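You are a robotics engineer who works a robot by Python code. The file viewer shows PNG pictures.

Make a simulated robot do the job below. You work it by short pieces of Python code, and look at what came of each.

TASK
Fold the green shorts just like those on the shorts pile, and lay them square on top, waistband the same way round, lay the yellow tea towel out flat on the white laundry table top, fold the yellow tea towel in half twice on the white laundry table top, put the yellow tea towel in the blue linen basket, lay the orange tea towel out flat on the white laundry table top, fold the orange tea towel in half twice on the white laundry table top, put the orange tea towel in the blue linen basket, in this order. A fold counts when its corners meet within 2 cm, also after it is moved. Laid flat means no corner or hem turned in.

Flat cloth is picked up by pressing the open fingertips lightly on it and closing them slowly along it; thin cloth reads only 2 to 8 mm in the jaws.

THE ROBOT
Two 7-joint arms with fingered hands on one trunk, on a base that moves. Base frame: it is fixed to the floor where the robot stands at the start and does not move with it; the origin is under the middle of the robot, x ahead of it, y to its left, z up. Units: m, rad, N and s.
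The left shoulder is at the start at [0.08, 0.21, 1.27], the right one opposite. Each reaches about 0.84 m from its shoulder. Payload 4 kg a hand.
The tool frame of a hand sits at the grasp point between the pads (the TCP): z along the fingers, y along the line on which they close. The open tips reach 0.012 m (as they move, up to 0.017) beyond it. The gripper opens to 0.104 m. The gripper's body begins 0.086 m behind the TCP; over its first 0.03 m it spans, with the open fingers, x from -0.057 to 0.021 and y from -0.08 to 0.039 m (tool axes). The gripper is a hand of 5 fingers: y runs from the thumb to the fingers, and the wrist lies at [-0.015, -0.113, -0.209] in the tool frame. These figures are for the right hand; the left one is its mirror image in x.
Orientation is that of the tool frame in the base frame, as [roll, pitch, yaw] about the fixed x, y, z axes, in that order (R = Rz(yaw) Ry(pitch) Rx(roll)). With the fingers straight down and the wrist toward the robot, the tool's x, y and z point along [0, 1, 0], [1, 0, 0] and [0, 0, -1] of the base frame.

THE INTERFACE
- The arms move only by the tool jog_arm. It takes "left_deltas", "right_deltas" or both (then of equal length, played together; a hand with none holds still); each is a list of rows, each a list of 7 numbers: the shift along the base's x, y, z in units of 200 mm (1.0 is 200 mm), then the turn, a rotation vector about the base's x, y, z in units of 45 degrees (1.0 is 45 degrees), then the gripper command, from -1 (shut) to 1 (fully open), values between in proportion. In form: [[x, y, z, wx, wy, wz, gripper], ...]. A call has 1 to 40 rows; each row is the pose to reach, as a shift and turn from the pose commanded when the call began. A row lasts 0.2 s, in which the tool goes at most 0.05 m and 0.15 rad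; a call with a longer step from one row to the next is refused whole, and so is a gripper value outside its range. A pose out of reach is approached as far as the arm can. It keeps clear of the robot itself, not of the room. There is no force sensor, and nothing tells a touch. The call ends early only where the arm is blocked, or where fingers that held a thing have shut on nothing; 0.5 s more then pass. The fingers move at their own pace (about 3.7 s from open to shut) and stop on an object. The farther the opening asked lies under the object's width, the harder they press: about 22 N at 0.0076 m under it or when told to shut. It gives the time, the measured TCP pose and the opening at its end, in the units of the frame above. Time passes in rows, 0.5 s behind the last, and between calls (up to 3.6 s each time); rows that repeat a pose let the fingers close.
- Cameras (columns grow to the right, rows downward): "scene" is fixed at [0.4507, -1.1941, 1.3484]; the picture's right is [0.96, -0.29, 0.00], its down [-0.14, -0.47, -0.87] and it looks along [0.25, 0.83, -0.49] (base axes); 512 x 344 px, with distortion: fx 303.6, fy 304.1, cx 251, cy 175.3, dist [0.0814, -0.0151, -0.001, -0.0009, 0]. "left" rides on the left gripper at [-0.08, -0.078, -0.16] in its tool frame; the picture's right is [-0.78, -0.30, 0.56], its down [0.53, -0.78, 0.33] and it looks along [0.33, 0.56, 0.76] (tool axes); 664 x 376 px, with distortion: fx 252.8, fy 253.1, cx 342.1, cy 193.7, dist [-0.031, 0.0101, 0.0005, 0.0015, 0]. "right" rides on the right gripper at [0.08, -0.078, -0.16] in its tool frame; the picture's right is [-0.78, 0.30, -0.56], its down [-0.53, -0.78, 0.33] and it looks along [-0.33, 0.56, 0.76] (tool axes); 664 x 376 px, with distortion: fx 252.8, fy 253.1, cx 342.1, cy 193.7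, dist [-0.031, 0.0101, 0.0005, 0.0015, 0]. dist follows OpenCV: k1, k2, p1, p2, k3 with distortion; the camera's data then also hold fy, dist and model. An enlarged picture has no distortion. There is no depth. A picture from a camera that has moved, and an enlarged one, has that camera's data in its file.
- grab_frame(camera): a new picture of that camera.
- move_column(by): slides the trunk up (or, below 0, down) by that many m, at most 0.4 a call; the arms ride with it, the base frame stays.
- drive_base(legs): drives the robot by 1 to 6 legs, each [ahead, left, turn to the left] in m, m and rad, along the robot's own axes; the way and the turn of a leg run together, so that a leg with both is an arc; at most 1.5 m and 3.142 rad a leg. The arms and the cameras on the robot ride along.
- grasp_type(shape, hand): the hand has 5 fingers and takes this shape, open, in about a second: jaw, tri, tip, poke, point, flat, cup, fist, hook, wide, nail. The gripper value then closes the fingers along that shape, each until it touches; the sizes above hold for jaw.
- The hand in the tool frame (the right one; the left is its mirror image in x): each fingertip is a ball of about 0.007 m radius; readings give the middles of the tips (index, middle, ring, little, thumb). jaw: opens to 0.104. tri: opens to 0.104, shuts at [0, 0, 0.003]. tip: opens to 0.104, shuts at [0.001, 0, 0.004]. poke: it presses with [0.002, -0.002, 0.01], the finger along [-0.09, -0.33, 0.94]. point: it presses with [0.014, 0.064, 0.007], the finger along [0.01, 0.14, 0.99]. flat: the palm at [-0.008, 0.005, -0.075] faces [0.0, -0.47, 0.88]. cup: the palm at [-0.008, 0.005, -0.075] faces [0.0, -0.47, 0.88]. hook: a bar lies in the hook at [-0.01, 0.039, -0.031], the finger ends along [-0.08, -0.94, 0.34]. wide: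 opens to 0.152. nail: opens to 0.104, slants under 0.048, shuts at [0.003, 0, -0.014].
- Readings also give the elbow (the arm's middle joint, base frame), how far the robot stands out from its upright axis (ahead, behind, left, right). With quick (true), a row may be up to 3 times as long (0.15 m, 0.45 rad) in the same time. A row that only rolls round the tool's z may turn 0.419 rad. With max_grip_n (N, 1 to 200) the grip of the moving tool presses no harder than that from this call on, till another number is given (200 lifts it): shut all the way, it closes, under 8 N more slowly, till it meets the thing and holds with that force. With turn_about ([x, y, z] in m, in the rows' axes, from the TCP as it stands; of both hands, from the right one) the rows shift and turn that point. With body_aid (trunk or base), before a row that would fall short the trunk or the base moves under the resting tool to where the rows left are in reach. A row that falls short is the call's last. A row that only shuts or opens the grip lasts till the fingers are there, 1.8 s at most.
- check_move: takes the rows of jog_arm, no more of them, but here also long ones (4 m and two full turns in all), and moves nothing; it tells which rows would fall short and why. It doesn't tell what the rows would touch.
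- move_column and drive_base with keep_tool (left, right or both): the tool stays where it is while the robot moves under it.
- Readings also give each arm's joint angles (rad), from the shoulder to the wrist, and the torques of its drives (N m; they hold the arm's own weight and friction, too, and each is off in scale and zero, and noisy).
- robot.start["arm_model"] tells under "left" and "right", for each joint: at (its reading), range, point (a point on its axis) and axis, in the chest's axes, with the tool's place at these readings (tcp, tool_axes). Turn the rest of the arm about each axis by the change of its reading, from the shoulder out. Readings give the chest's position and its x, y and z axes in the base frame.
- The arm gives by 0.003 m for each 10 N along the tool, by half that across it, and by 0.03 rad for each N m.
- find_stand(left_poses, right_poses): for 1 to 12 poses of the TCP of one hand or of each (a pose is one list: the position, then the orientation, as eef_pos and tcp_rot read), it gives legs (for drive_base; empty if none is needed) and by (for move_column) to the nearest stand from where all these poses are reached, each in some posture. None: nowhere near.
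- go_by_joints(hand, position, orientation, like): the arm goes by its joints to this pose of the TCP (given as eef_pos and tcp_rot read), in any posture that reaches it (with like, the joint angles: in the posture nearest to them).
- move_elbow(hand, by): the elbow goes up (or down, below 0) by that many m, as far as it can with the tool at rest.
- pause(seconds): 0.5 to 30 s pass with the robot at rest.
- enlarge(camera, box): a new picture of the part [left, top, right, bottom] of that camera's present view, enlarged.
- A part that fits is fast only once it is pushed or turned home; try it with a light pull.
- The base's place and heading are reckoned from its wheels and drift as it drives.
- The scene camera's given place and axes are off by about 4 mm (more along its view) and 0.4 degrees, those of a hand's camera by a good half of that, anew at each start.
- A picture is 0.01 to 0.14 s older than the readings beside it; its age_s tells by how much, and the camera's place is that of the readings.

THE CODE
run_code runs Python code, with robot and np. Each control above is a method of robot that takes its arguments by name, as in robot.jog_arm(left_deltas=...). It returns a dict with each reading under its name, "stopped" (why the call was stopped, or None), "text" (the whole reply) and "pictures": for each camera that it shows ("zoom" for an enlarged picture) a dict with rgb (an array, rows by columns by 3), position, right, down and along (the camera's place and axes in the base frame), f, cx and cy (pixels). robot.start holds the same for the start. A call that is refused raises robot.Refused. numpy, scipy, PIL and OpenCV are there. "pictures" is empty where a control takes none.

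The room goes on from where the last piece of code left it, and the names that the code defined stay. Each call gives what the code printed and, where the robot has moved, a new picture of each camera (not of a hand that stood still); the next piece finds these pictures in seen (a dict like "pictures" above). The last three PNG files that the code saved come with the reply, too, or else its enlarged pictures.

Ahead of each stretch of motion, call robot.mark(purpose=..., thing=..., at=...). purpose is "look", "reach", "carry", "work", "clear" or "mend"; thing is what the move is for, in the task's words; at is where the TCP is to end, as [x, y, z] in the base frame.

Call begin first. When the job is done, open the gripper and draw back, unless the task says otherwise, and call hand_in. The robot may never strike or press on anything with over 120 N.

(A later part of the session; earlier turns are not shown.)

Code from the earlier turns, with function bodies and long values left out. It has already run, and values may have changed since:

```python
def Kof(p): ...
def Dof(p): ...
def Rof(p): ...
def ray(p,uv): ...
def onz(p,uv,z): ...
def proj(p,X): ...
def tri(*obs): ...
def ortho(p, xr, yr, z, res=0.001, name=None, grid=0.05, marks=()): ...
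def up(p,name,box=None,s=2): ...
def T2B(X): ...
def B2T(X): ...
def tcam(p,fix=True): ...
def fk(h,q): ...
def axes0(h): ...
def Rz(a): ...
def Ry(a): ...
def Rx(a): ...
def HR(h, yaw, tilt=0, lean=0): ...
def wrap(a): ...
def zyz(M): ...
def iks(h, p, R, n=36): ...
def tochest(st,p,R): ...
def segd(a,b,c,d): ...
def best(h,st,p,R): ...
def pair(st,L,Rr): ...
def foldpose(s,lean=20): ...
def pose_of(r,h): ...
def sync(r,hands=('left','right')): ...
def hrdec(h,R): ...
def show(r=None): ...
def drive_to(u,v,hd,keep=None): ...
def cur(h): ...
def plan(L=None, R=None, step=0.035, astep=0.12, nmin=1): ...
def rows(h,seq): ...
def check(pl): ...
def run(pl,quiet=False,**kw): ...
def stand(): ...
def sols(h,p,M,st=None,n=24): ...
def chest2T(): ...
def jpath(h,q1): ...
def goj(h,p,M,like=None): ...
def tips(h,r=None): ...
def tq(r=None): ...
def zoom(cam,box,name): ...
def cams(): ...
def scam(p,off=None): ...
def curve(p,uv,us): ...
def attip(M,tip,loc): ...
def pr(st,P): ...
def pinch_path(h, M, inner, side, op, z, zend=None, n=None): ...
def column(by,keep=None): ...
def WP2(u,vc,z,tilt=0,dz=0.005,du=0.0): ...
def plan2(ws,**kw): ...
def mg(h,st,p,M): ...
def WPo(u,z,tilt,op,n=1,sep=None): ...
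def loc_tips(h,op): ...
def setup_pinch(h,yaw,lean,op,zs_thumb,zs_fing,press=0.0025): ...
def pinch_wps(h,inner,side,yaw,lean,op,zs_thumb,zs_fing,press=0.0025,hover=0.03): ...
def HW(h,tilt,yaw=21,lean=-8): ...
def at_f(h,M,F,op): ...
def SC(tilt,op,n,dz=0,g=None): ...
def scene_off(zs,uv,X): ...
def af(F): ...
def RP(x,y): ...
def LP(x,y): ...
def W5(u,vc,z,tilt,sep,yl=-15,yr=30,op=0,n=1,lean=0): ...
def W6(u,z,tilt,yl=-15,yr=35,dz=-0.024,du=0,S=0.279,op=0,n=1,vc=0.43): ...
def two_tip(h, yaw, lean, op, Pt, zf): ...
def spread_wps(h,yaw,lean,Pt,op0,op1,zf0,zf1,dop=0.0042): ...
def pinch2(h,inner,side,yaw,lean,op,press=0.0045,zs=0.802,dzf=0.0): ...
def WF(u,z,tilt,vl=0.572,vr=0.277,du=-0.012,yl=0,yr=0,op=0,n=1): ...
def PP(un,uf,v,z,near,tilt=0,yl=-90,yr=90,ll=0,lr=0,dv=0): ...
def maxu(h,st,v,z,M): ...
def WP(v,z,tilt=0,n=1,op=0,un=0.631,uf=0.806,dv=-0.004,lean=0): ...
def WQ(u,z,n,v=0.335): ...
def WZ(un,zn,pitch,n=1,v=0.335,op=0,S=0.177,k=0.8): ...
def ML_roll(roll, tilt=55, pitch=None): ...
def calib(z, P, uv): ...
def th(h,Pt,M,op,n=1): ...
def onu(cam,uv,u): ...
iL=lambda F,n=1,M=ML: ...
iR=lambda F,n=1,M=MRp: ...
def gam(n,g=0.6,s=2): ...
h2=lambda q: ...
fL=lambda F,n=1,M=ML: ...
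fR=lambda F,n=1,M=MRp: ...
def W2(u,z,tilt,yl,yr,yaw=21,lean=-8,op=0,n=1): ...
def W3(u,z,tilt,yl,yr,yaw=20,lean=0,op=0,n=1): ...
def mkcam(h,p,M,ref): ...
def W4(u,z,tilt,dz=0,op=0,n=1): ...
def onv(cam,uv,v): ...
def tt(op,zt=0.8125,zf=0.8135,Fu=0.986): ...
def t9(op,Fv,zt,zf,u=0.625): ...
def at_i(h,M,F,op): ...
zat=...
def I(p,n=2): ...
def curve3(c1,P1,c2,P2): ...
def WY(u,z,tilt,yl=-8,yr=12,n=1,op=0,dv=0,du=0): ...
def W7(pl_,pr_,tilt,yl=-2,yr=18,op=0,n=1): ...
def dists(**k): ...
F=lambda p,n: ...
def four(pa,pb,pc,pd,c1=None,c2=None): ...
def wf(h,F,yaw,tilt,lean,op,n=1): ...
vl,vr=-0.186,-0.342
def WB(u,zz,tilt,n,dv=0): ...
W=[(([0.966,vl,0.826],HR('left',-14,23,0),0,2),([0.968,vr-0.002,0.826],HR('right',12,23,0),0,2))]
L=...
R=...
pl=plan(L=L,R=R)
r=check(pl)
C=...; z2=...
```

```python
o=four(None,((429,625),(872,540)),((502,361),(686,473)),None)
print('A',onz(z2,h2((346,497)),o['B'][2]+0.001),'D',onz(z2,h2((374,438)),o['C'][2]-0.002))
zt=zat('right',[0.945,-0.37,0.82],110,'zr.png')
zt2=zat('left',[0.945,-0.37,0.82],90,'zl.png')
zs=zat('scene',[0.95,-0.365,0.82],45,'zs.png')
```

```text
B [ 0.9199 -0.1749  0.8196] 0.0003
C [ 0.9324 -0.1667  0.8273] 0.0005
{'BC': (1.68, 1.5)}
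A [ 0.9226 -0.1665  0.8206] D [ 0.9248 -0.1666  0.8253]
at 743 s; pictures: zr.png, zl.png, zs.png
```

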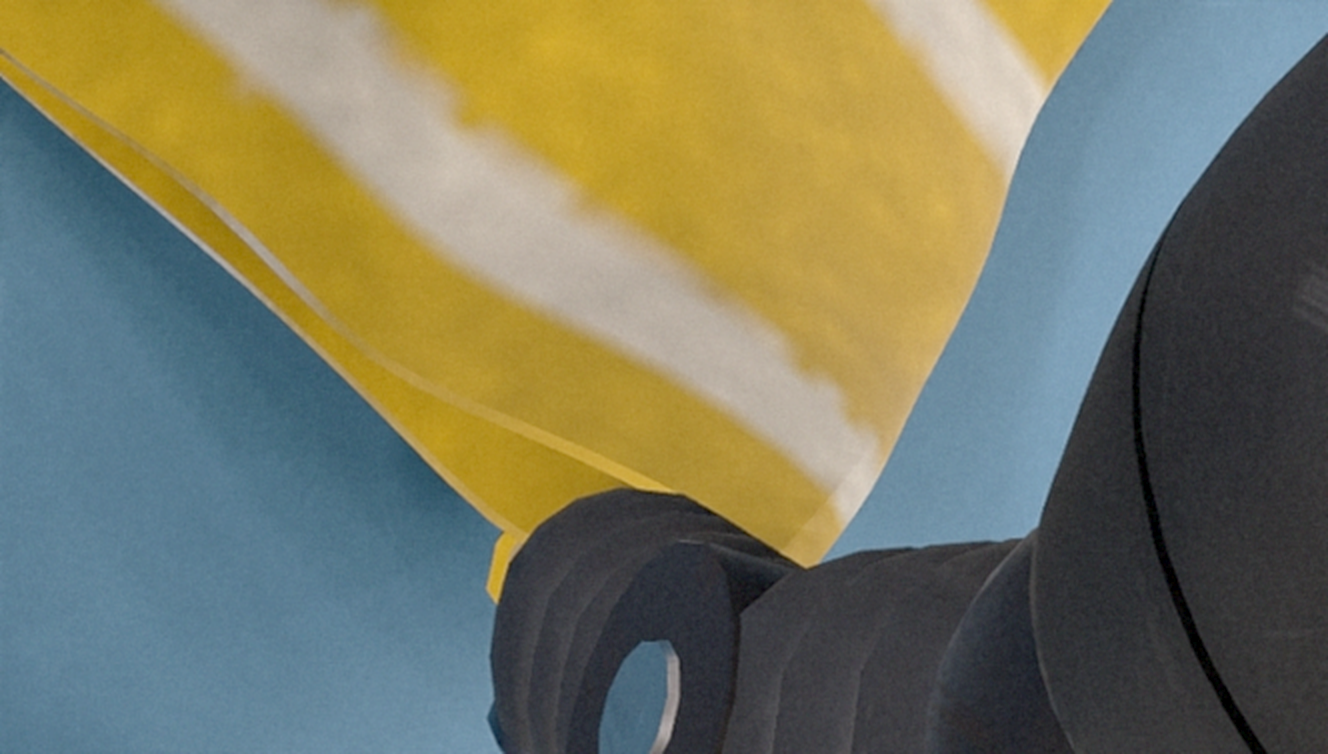

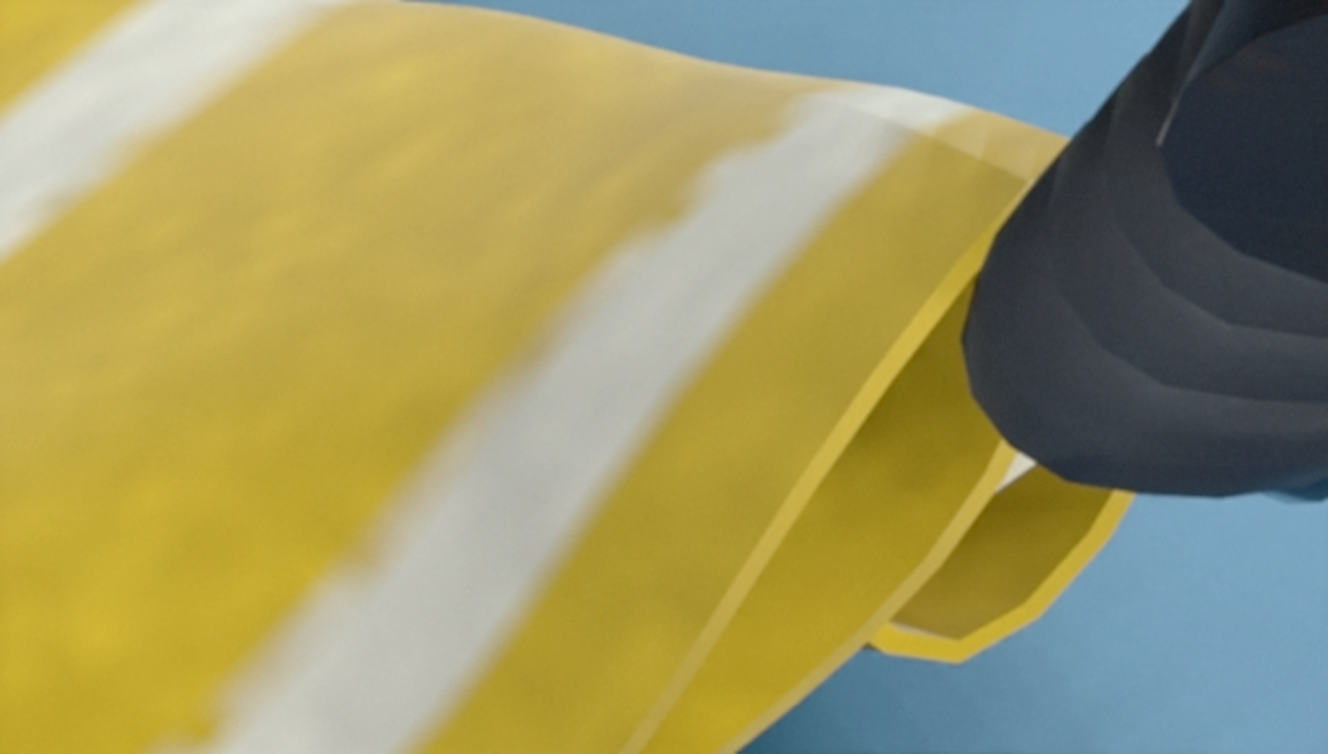

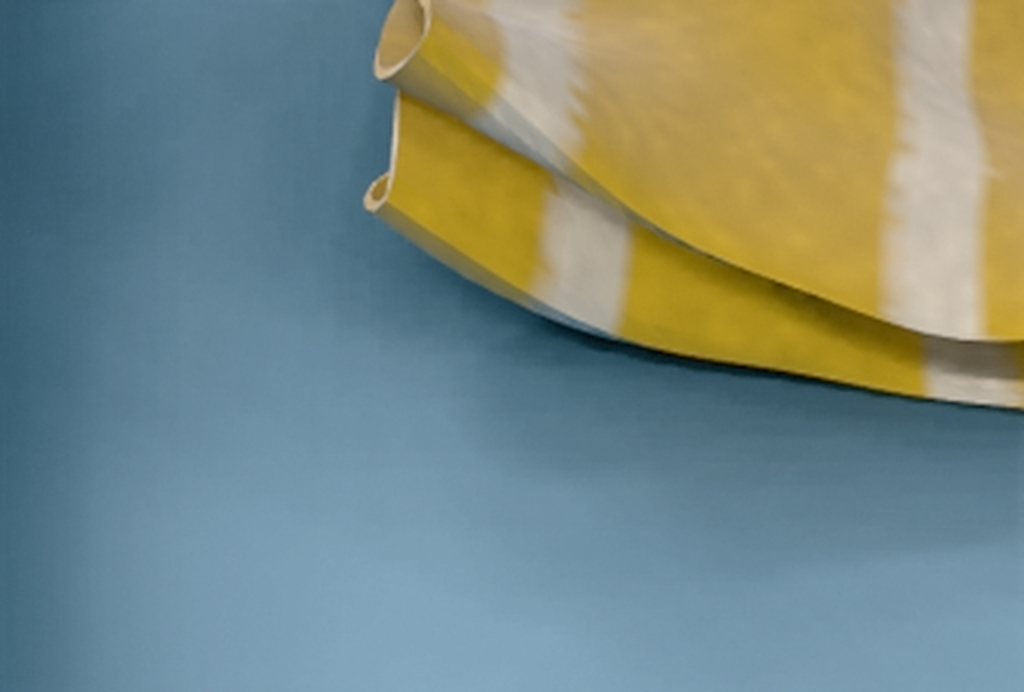

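```python
print('stripe front edge on crease',tri((zt,h2((832,497))),(zt2,h2((915,132)))))
print('stripe rear edge on crease',tri((zt,h2((868,430))),(zt2,h2((828,95)))))
print('outer',tri((zt,h2((847,520))),(zt2,h2((977,108)))))
print('bottom tube',tri((zt,h2((489,588))),(zt2,h2((960,660)))))
zs2=zat('scene',[0.94,-0.355,0.85],60,'zs.png')
print(tips('right').round(4)); print(proj(zs2,tips('right'))*2)
ortho(C['right'],(0.88,1.12),(-0.42,-0.14),0.82,0.0004,'o1.png',0.02)
ortho(C['left'],(0.88,1.12),(-0.42,-0.14),0.82,0.0004,'o2.png',0.02)
```

```text
stripe front edge on crease (array([ 0.9459, -0.3866,  0.8215]), [0.0003, 0.0003])
stripe rear edge on crease (array([ 0.9497, -0.3846,  0.8253]), [0.0009, 0.0009])
outer (array([ 0.9441, -0.3878,  0.8232]), [0.0007, 0.0007])
bottom tube (array([ 0.9309, -0.3745,  0.7994]), [0.0001, 0.0001])
[[ 0.971  -0.3343  0.8652]
 [ 0.9756 -0.3514  0.8653]
 [ 0.9798 -0.3674  0.8695]
 [ 0.9835 -0.3818  0.8814]
 [ 0.9092 -0.3552  0.8667]]
[[742.9484 187.5152]
 [786.5182 268.0557]
 [831.2225 323.2372]
 [879.6236 328.1525]
 [310.2254 246.6072]]
at 743 s; pictures: zs.png, o1.png, o2.png
```

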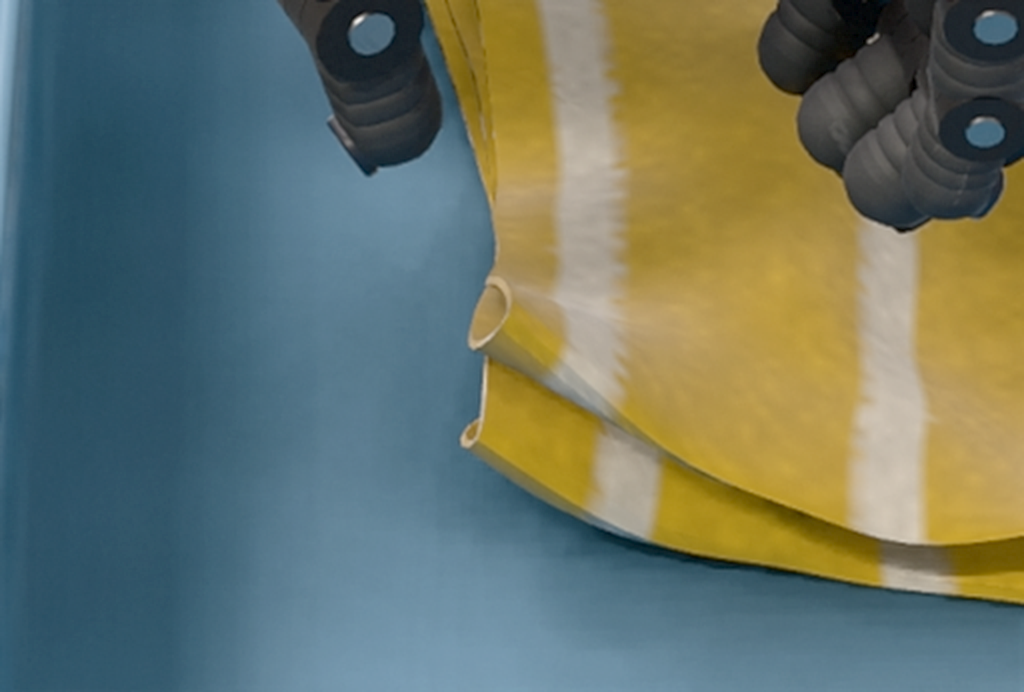

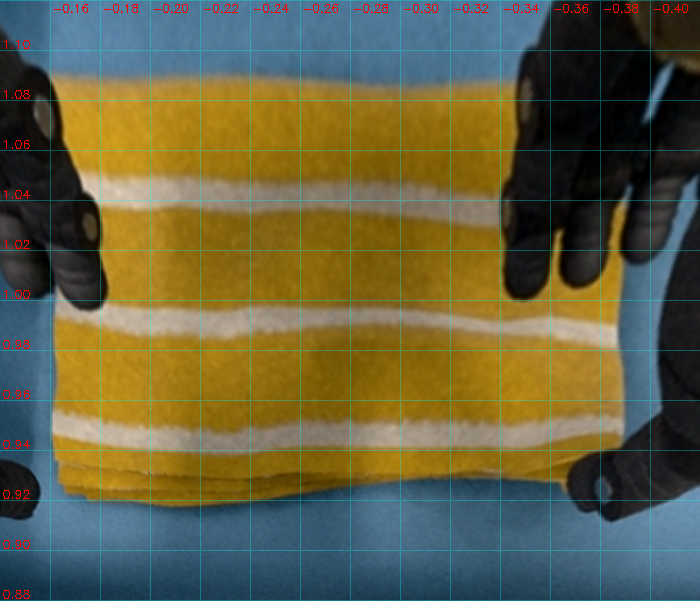

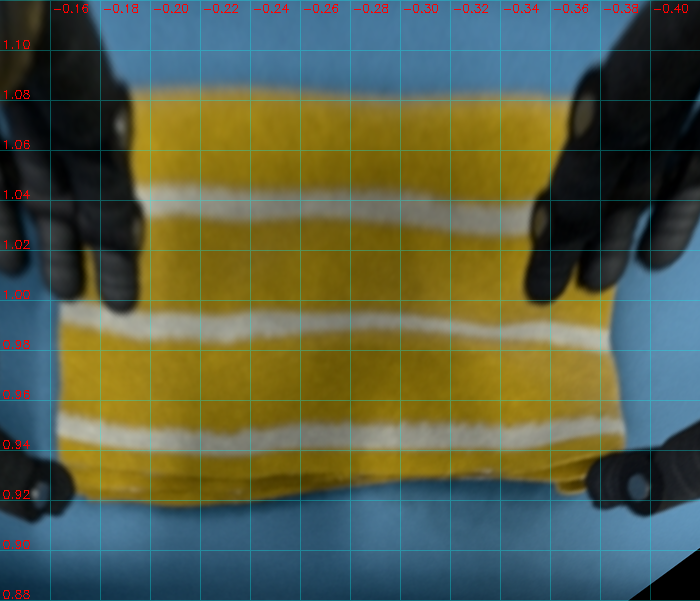

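```python
R=[th('right',[0.903,-0.345,0.830],HR('right',12,8,0),0.049,3)]
robot.mark(purpose='mend',thing='yellow tea towel',at=T2B(R[-1][0]).tolist())
run(plan(R=R))
C=cams()
zt=zat('right',[0.935,-0.37,0.82],110,'zr.png')
zt2=zat('left',[0.935,-0.37,0.82],70,'zl.png')
zs=zat('scene',[0.925,-0.355,0.845],45,'zs.png')
```

```text
t 743.7 stopped None base [ 0.342  -0.2427] -1.97 chest z 1.2691
left T [ 0.9404 -0.1882  0.8689] err mm [-1.1  0.7  1. ] rot err 0.5 open 0.049 q [0.311, 0.632, -0.871, 1.286, 0.264, -1.093, 0.36] elbow [0.586  0.0198 1.02  ]
right T [ 0.9333 -0.3378  0.8383] err mm [-0.3  0.7  1. ] rot err 0.2 open 0.0492 q [-0.703, 0.442, 0.686, 1.29, -0.094, -0.866, -0.258] elbow [ 0.4962 -0.38    0.991 ]
at 744 s; pictures: scene, right, zr.png, zl.png, zs.png
```

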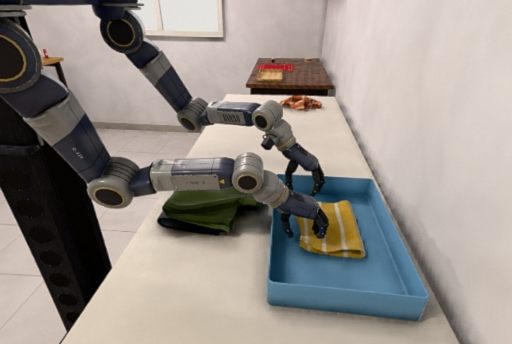

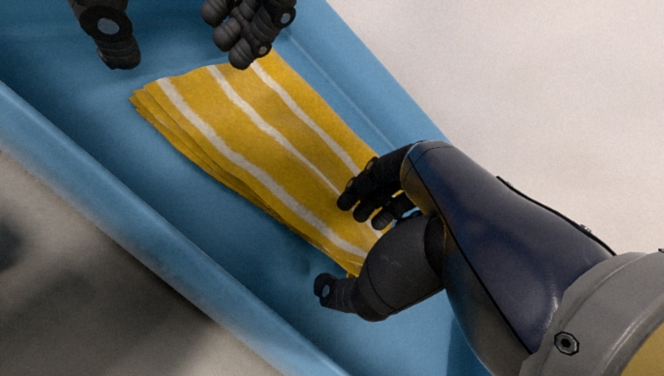

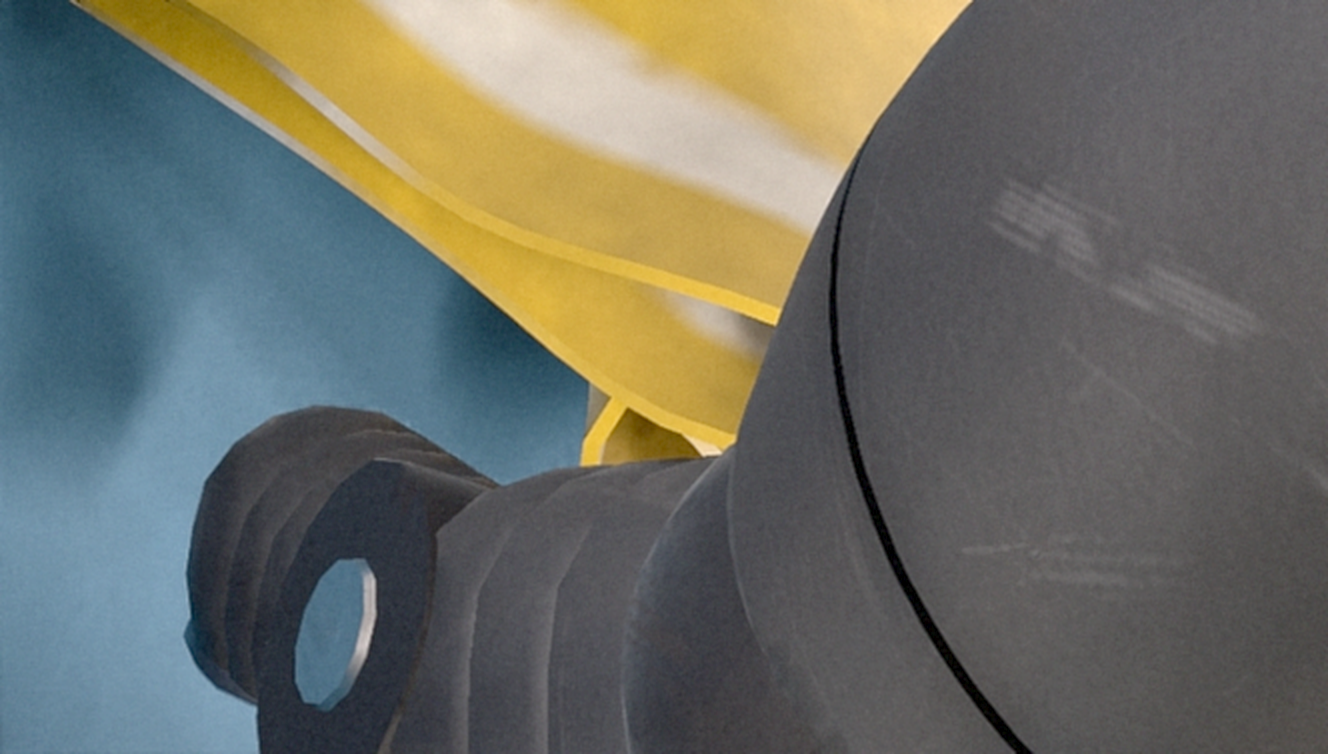

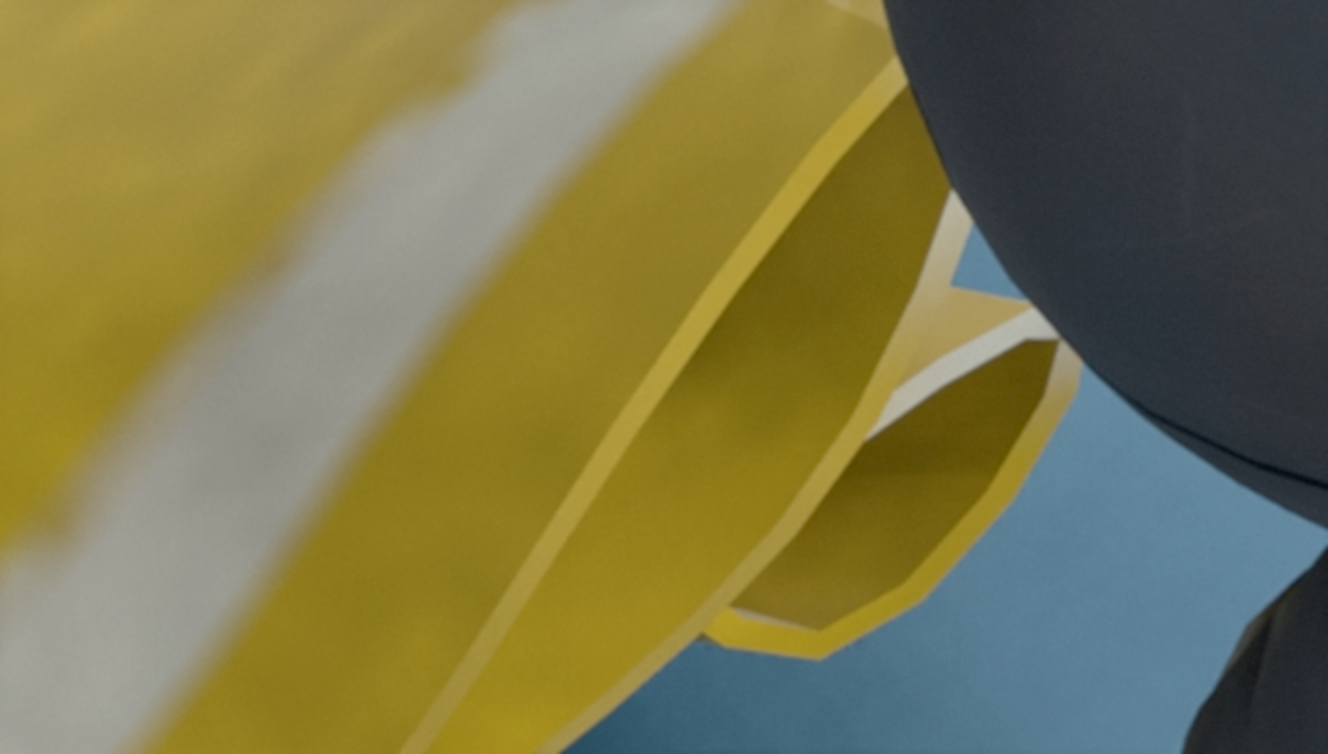

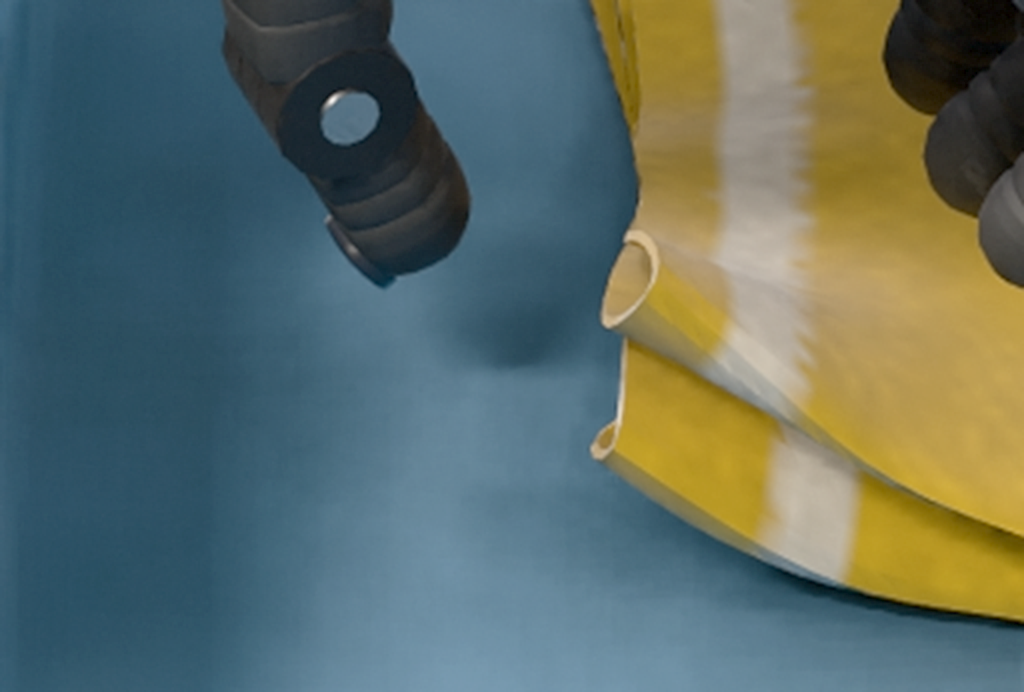

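```python
Pt=tips('right')[4]; print(Pt, proj(zs,Pt)*2)
print(zs['position'])
```

```text
[ 0.9018 -0.3457  0.8309] [[300.0901 382.6868]]
[ 0.8734 -0.9307  1.3484]
at 744 s; pictures: none, as the robot has not moved
```

```python
def onpt(zc,P,uv):
    o,d=ray(zc,uv); s=(P-o)@d; return scam(zc,P-(o+s*d))
zc=onpt(zs,Pt,h2((408,212)))
print('bottom apex',tri((zc,h2((600,447))),(zt2,h2((1070,345)))))
print('bottom A edge up',tri((zc,h2((622,400))),(zt2,h2((900,412)))))
print('top D kink',tri((zc,h2((612,322))),(zt2,h2((955,200)))))
print('top C',tri((zc,h2((645,240))),(zt2,h2((895,70)))))
print('B corner of loop',tri((zt,h2((590,447))),(zt2,h2((820,648)))), tri((zt,h2((590,447))),(zt2,h2((715,622)))))
```

```text
bottom apex (array([ 0.9228, -0.3743,  0.8251]), [0.0008, 0.0008])
bottom A edge up (array([ 0.925 , -0.3686,  0.8268]), [0.0006, 0.0006])
top D kink (array([ 0.9239, -0.3693,  0.8384]), [0.0016, 0.0016])
top C (array([ 0.926 , -0.367 ,  0.8476]), [0.0008, 0.0008])
B corner of loop (array([ 0.9206, -0.36  ,  0.8285]), [0.0016, 0.0016]) (array([ 0.9296, -0.3672,  0.8147]), [0.0017, 0.0017])
at 744 s; pictures: none, as the robot has not moved
```

```python
R=[wf('right',[0.955,-0.364,0.856],8,0,0,0.03,3),wf('right',[0.944,-0.367,0.838],6,-4,0,0.022,3),wf('right',[0.935,-0.368,0.8145],6,-4,0,0.022,4),wf('right',[0.935,-0.368,0.8145],6,-4,0,0.022,12),wf('right',[0.965,-0.345,0.875],10,4,0,0.03,4)]
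pl=plan(R=R); r=check(pl)
if 'every row' in r['text']:
    robot.mark(purpose='mend',thing='yellow tea towel',at=T2B(R[2][0]).tolist())
    run(pl)
    C=cams()
    zt=zat('right',[0.93,-0.375,0.82],110,'zr.png')
    zt2=zat('left',[0.93,-0.375,0.82],70,'zl.png')
    zs=zat('scene',[0.945,-0.335,0.845],55,'zs.png')
```

```text
26 rows: every row is in reach
right fingertips at the last pose, as now bent (base frame): [[0.772, -0.673, 0.877], [0.767, -0.69, 0.877], [0.764, -0.706, 0.88], [0.762, -0.721, 0.893], [0.707, -0.666, 0.873]]
t 749.4 stopped None base [ 0.342  -0.2427] -1.97 chest z 1.2689
left T [ 0.9403 -0.1881  0.8691] err mm [-1.2  0.8  1.2] rot err 0.5 open 0.049 q [0.311, 0.632, -0.871, 1.288, 0.262, -1.093, 0.36] elbow [0.586  0.0198 1.019 ]
right T [ 0.9405 -0.3377  0.8791] err mm [-0.3  0.9  1.3] rot err 0.1 open 0.0315 q [-0.686, 0.56, 0.682, 1.319, -0.206, -1.054, -0.216] elbow [ 0.5236 -0.3622  1.006 ]
at 749 s; pictures: scene, right, zr.png, zl.png, zs.png
```

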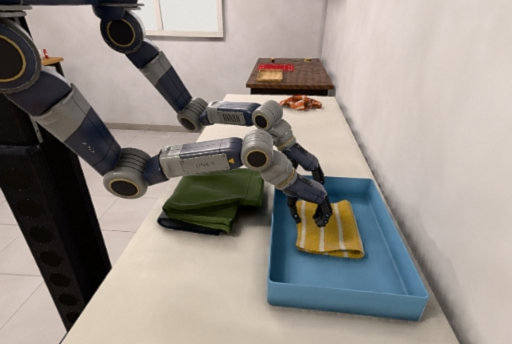

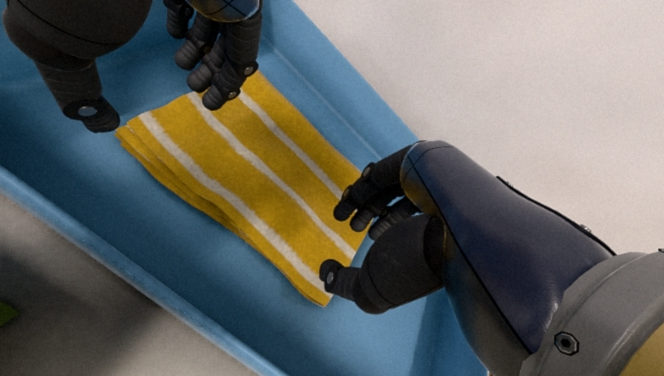

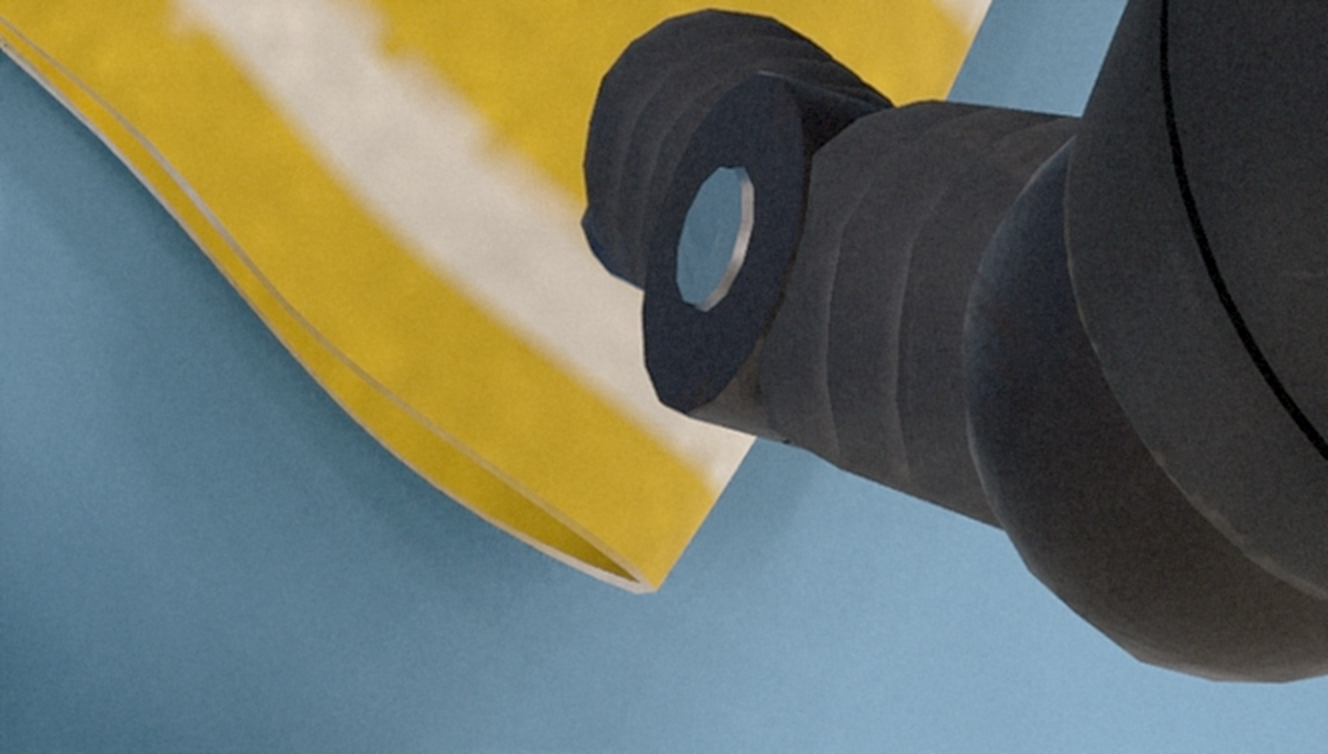

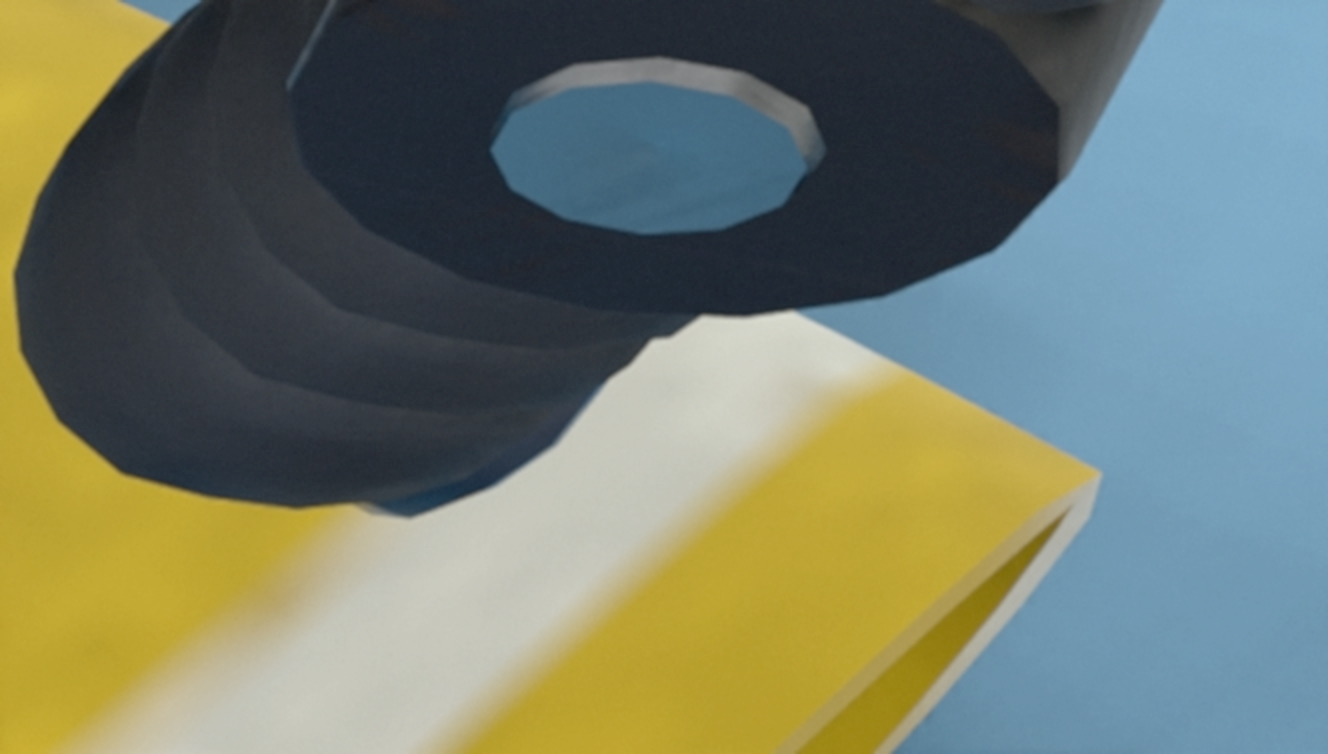

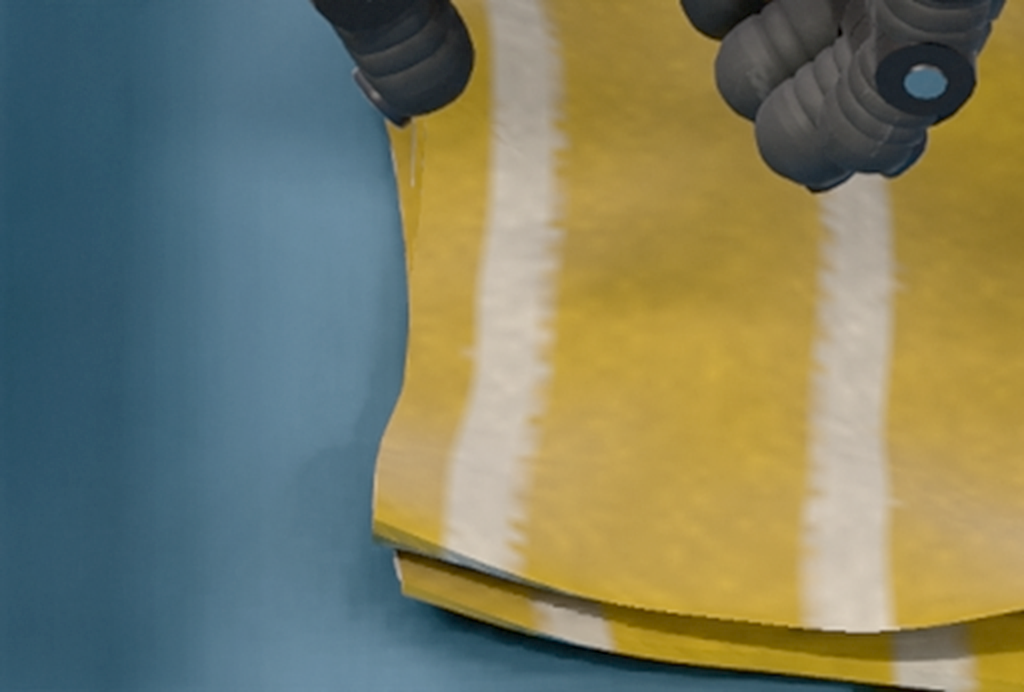

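```python
Pa,e=tri((zt,h2((655,588))),(zt2,h2((1098,480)))); print(Pa,e)
zc=onpt(zs,Pa,h2((376,530)))
for zz in (0.8105,0.813,0.816,0.819): q=onz(zc,h2((402,585)),zz); print(q.round(4),np.linalg.norm(q-Pa).round(4))
z=zat('left',[0.925,-0.168,0.82],80,'zl.png')
z2=zat('right',[0.925,-0.168,0.82],70,'zr.png')
```

```text
[ 0.9239 -0.3915  0.7983] [0.0004, 0.0004]
[ 0.9256 -0.4149  0.8105] 0.0264
[ 0.9254 -0.4176  0.813 ] 0.03
[ 0.9251 -0.4209  0.816 ] 0.0343
[ 0.9247 -0.4242  0.819 ] 0.0387
at 749 s; pictures: zl.png, zr.png
```

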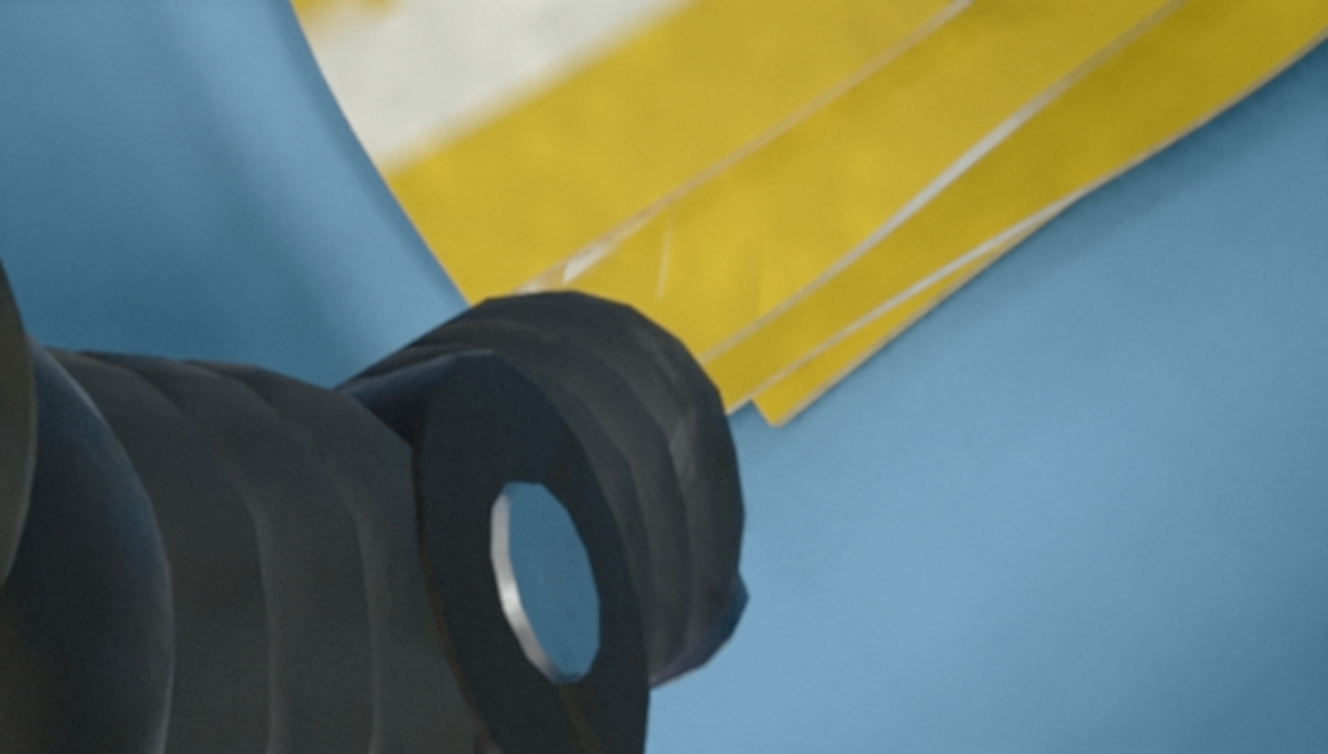

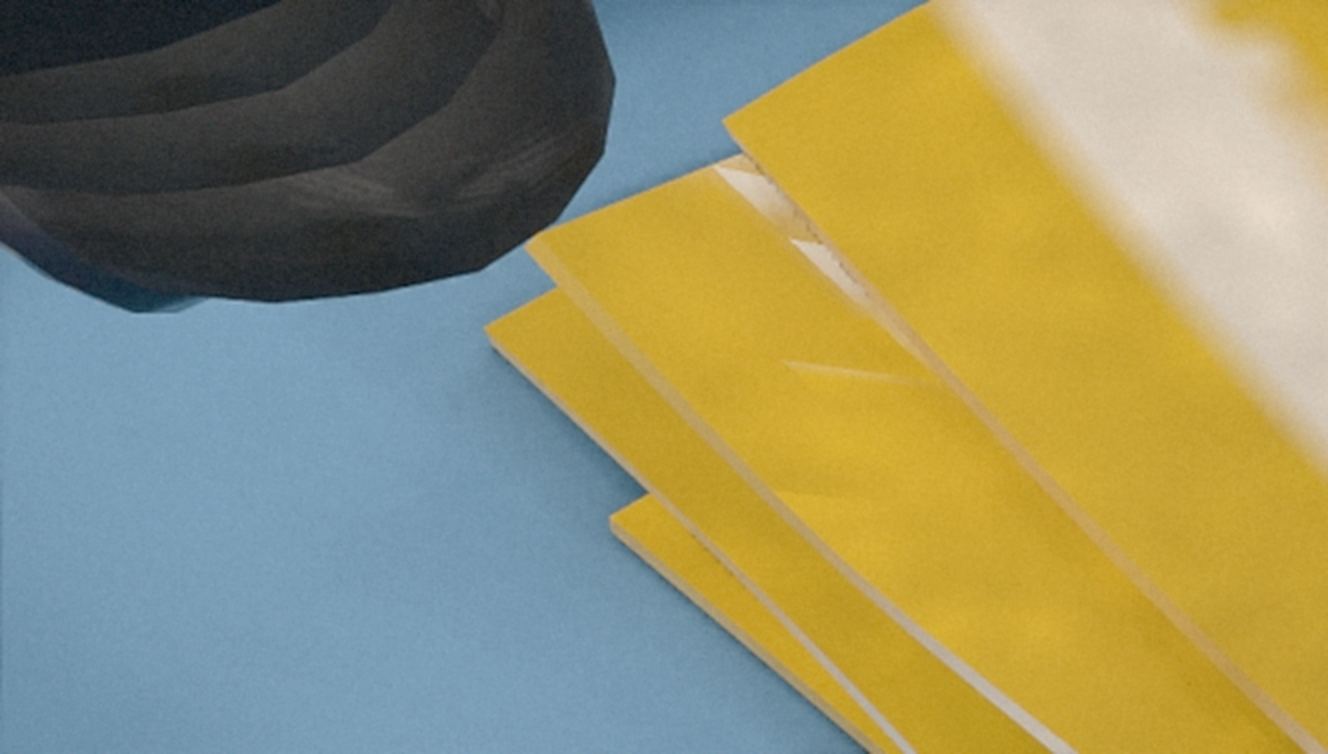

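```python
B=onz(z2,h2((610,518)),0.8098)
for dz in (0.005,0.007,0.009,0.011):
    Cc=onz(z2,h2((723,120)),0.8098+dz); print(dz,(Cc-B).round(4),np.linalg.norm(Cc-B).round(4))
print(B,onz(z,h2((776,424)),0.8098))
for za in (0.82,0.825):
    Pa=onz(zt,h2((655,588)),za); zc=onpt(zs,Pa,h2((376,530)))
    print(Pa,[np.linalg.norm(onz(zc,h2((402,585)),zz)-Pa).round(4) for zz in (0.8105,0.813,0.816)])
```

```text
0.005 [0.0147 0.0099 0.005 ] 0.0184
0.007 [0.0138 0.0088 0.007 ] 0.0178
0.009 [0.0128 0.0077 0.009 ] 0.0175
0.011 [0.0119 0.0067 0.011 ] 0.0176
[ 0.9233 -0.1665  0.8098] [ 0.9232 -0.1684  0.8098]
[ 0.9164 -0.3807  0.82  ] [np.float64(0.0103), np.float64(0.0083), np.float64(0.0076)]
[ 0.9146 -0.3781  0.825 ] [np.float64(0.0163), np.float64(0.0132), np.float64(0.0098)]
at 749 s; pictures: none, as the robot has not moved
```

```python
L=[([0.93,-0.17,0.95],HR('left',-12,10,0),0.055,3),([0.88,-0.10,1.02],HR('left',-10,22,0),0.06,3)]
R=[([0.93,-0.35,0.95],HR('right',10,10,0),0.05,3),([0.87,-0.40,1.02],HR('right',8,22,0),0.06,3)]
pl=plan(L=L,R=R); r=check(pl)
if 'every row' in r['text']:
    robot.mark(purpose='clear',thing='yellow tea towel',at=T2B(L[-1][0]).tolist())
    run(pl)
    C=cams()
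    zs=zat('scene',[1.0,0.88,0.82],60,'zs.png')
    z=zat('left',[1.0,-0.28,0.82],300,'zl.png')
```

```text
7 rows: every row is in reach
left fingertips at the last pose, as now bent (base frame): [[0.797, -0.45, 1.029], [0.806, -0.435, 1.029], [0.815, -0.421, 1.033], [0.82, -0.407, 1.045], [0.749, -0.412, 1.005]]
right fingertips at the last pose, as now bent (base frame): [[0.673, -0.701, 1.025], [0.669, -0.718, 1.025], [0.663, -0.734, 1.028], [0.658, -0.748, 1.041], [0.63, -0.698, 1.01]]
t 751.3 stopped None base [ 0.3419 -0.2427] -1.97 chest z 1.2693
left T [ 0.8798 -0.0988  1.0211] err mm [-0.2  1.2  1.1] rot err 0.3 open 0.0593 q [0.749, 0.318, -0.866, 2.014, 0.182, -1.175, 0.113] elbow [0.4805 0.0237 0.98  ]
right T [ 0.8694 -0.3997  1.0217] err mm [-0.6  0.3  1.7] rot err 0.4 open 0.0584 q [-0.754, 0.305, 0.742, 2.002, 0.014, -1.218, -0.257] elbow [ 0.4634 -0.4001  0.979 ]
at 751 s; pictures: scene, right, left, zs.png, zl.png
```

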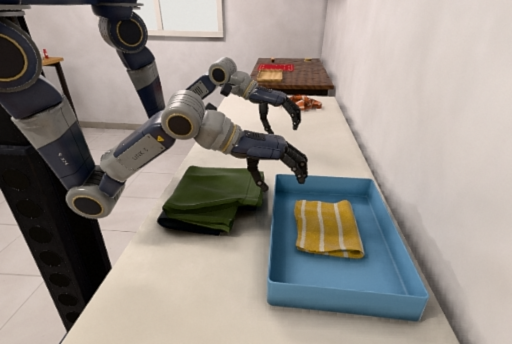

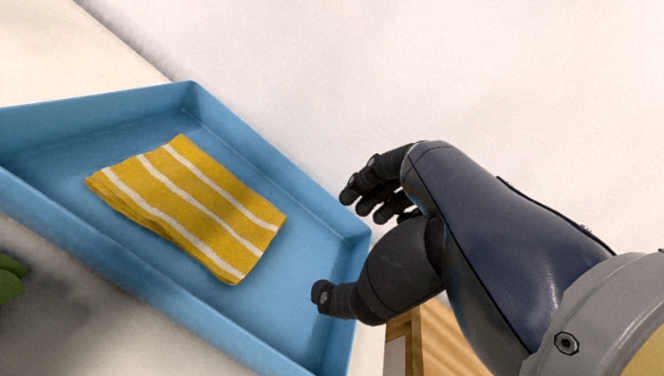

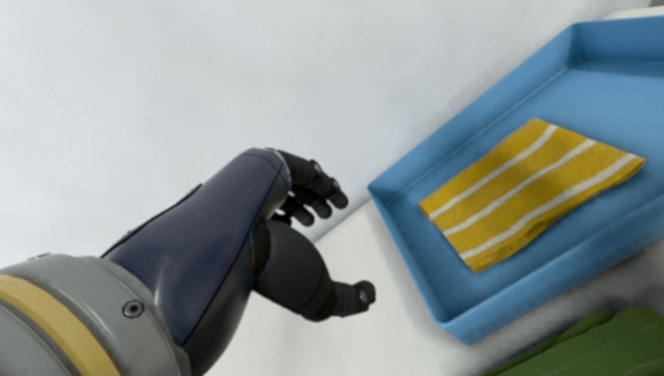

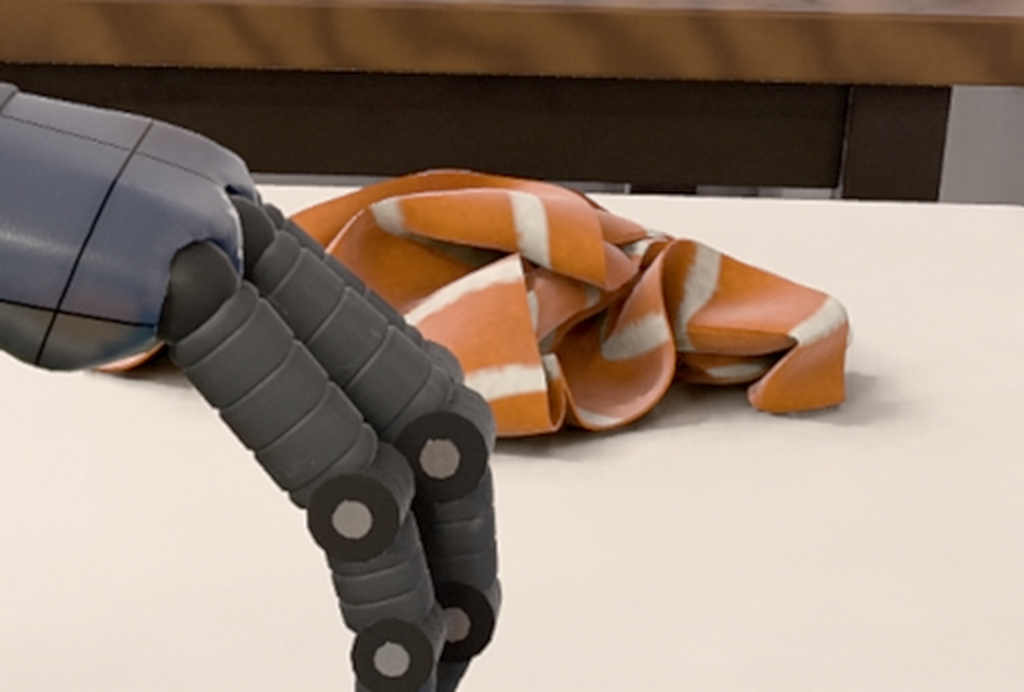

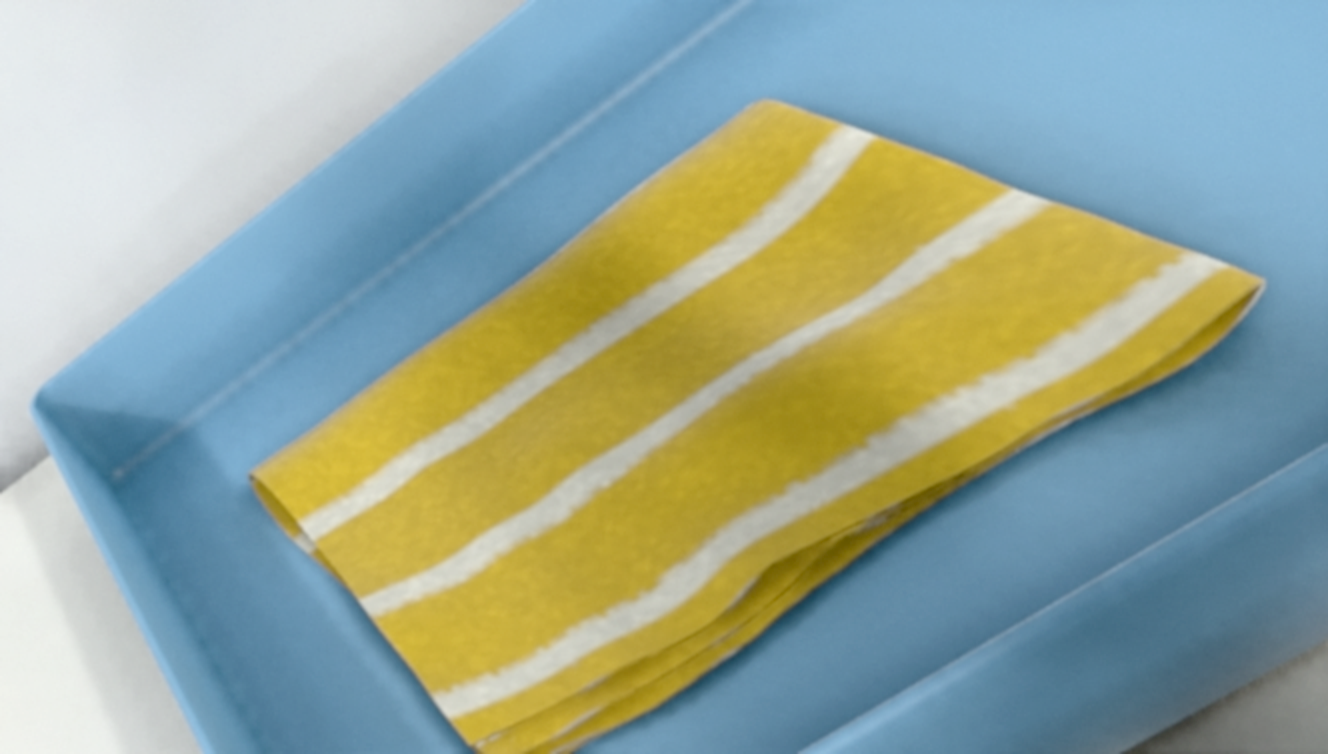

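```python
z=zat('left',[0.928,-0.165,0.815],60,'zl.png')
z2=zat('right',[0.928,-0.165,0.815],60,'zr.png')
```

```text
at 751 s; pictures: zl.png, zr.png
```

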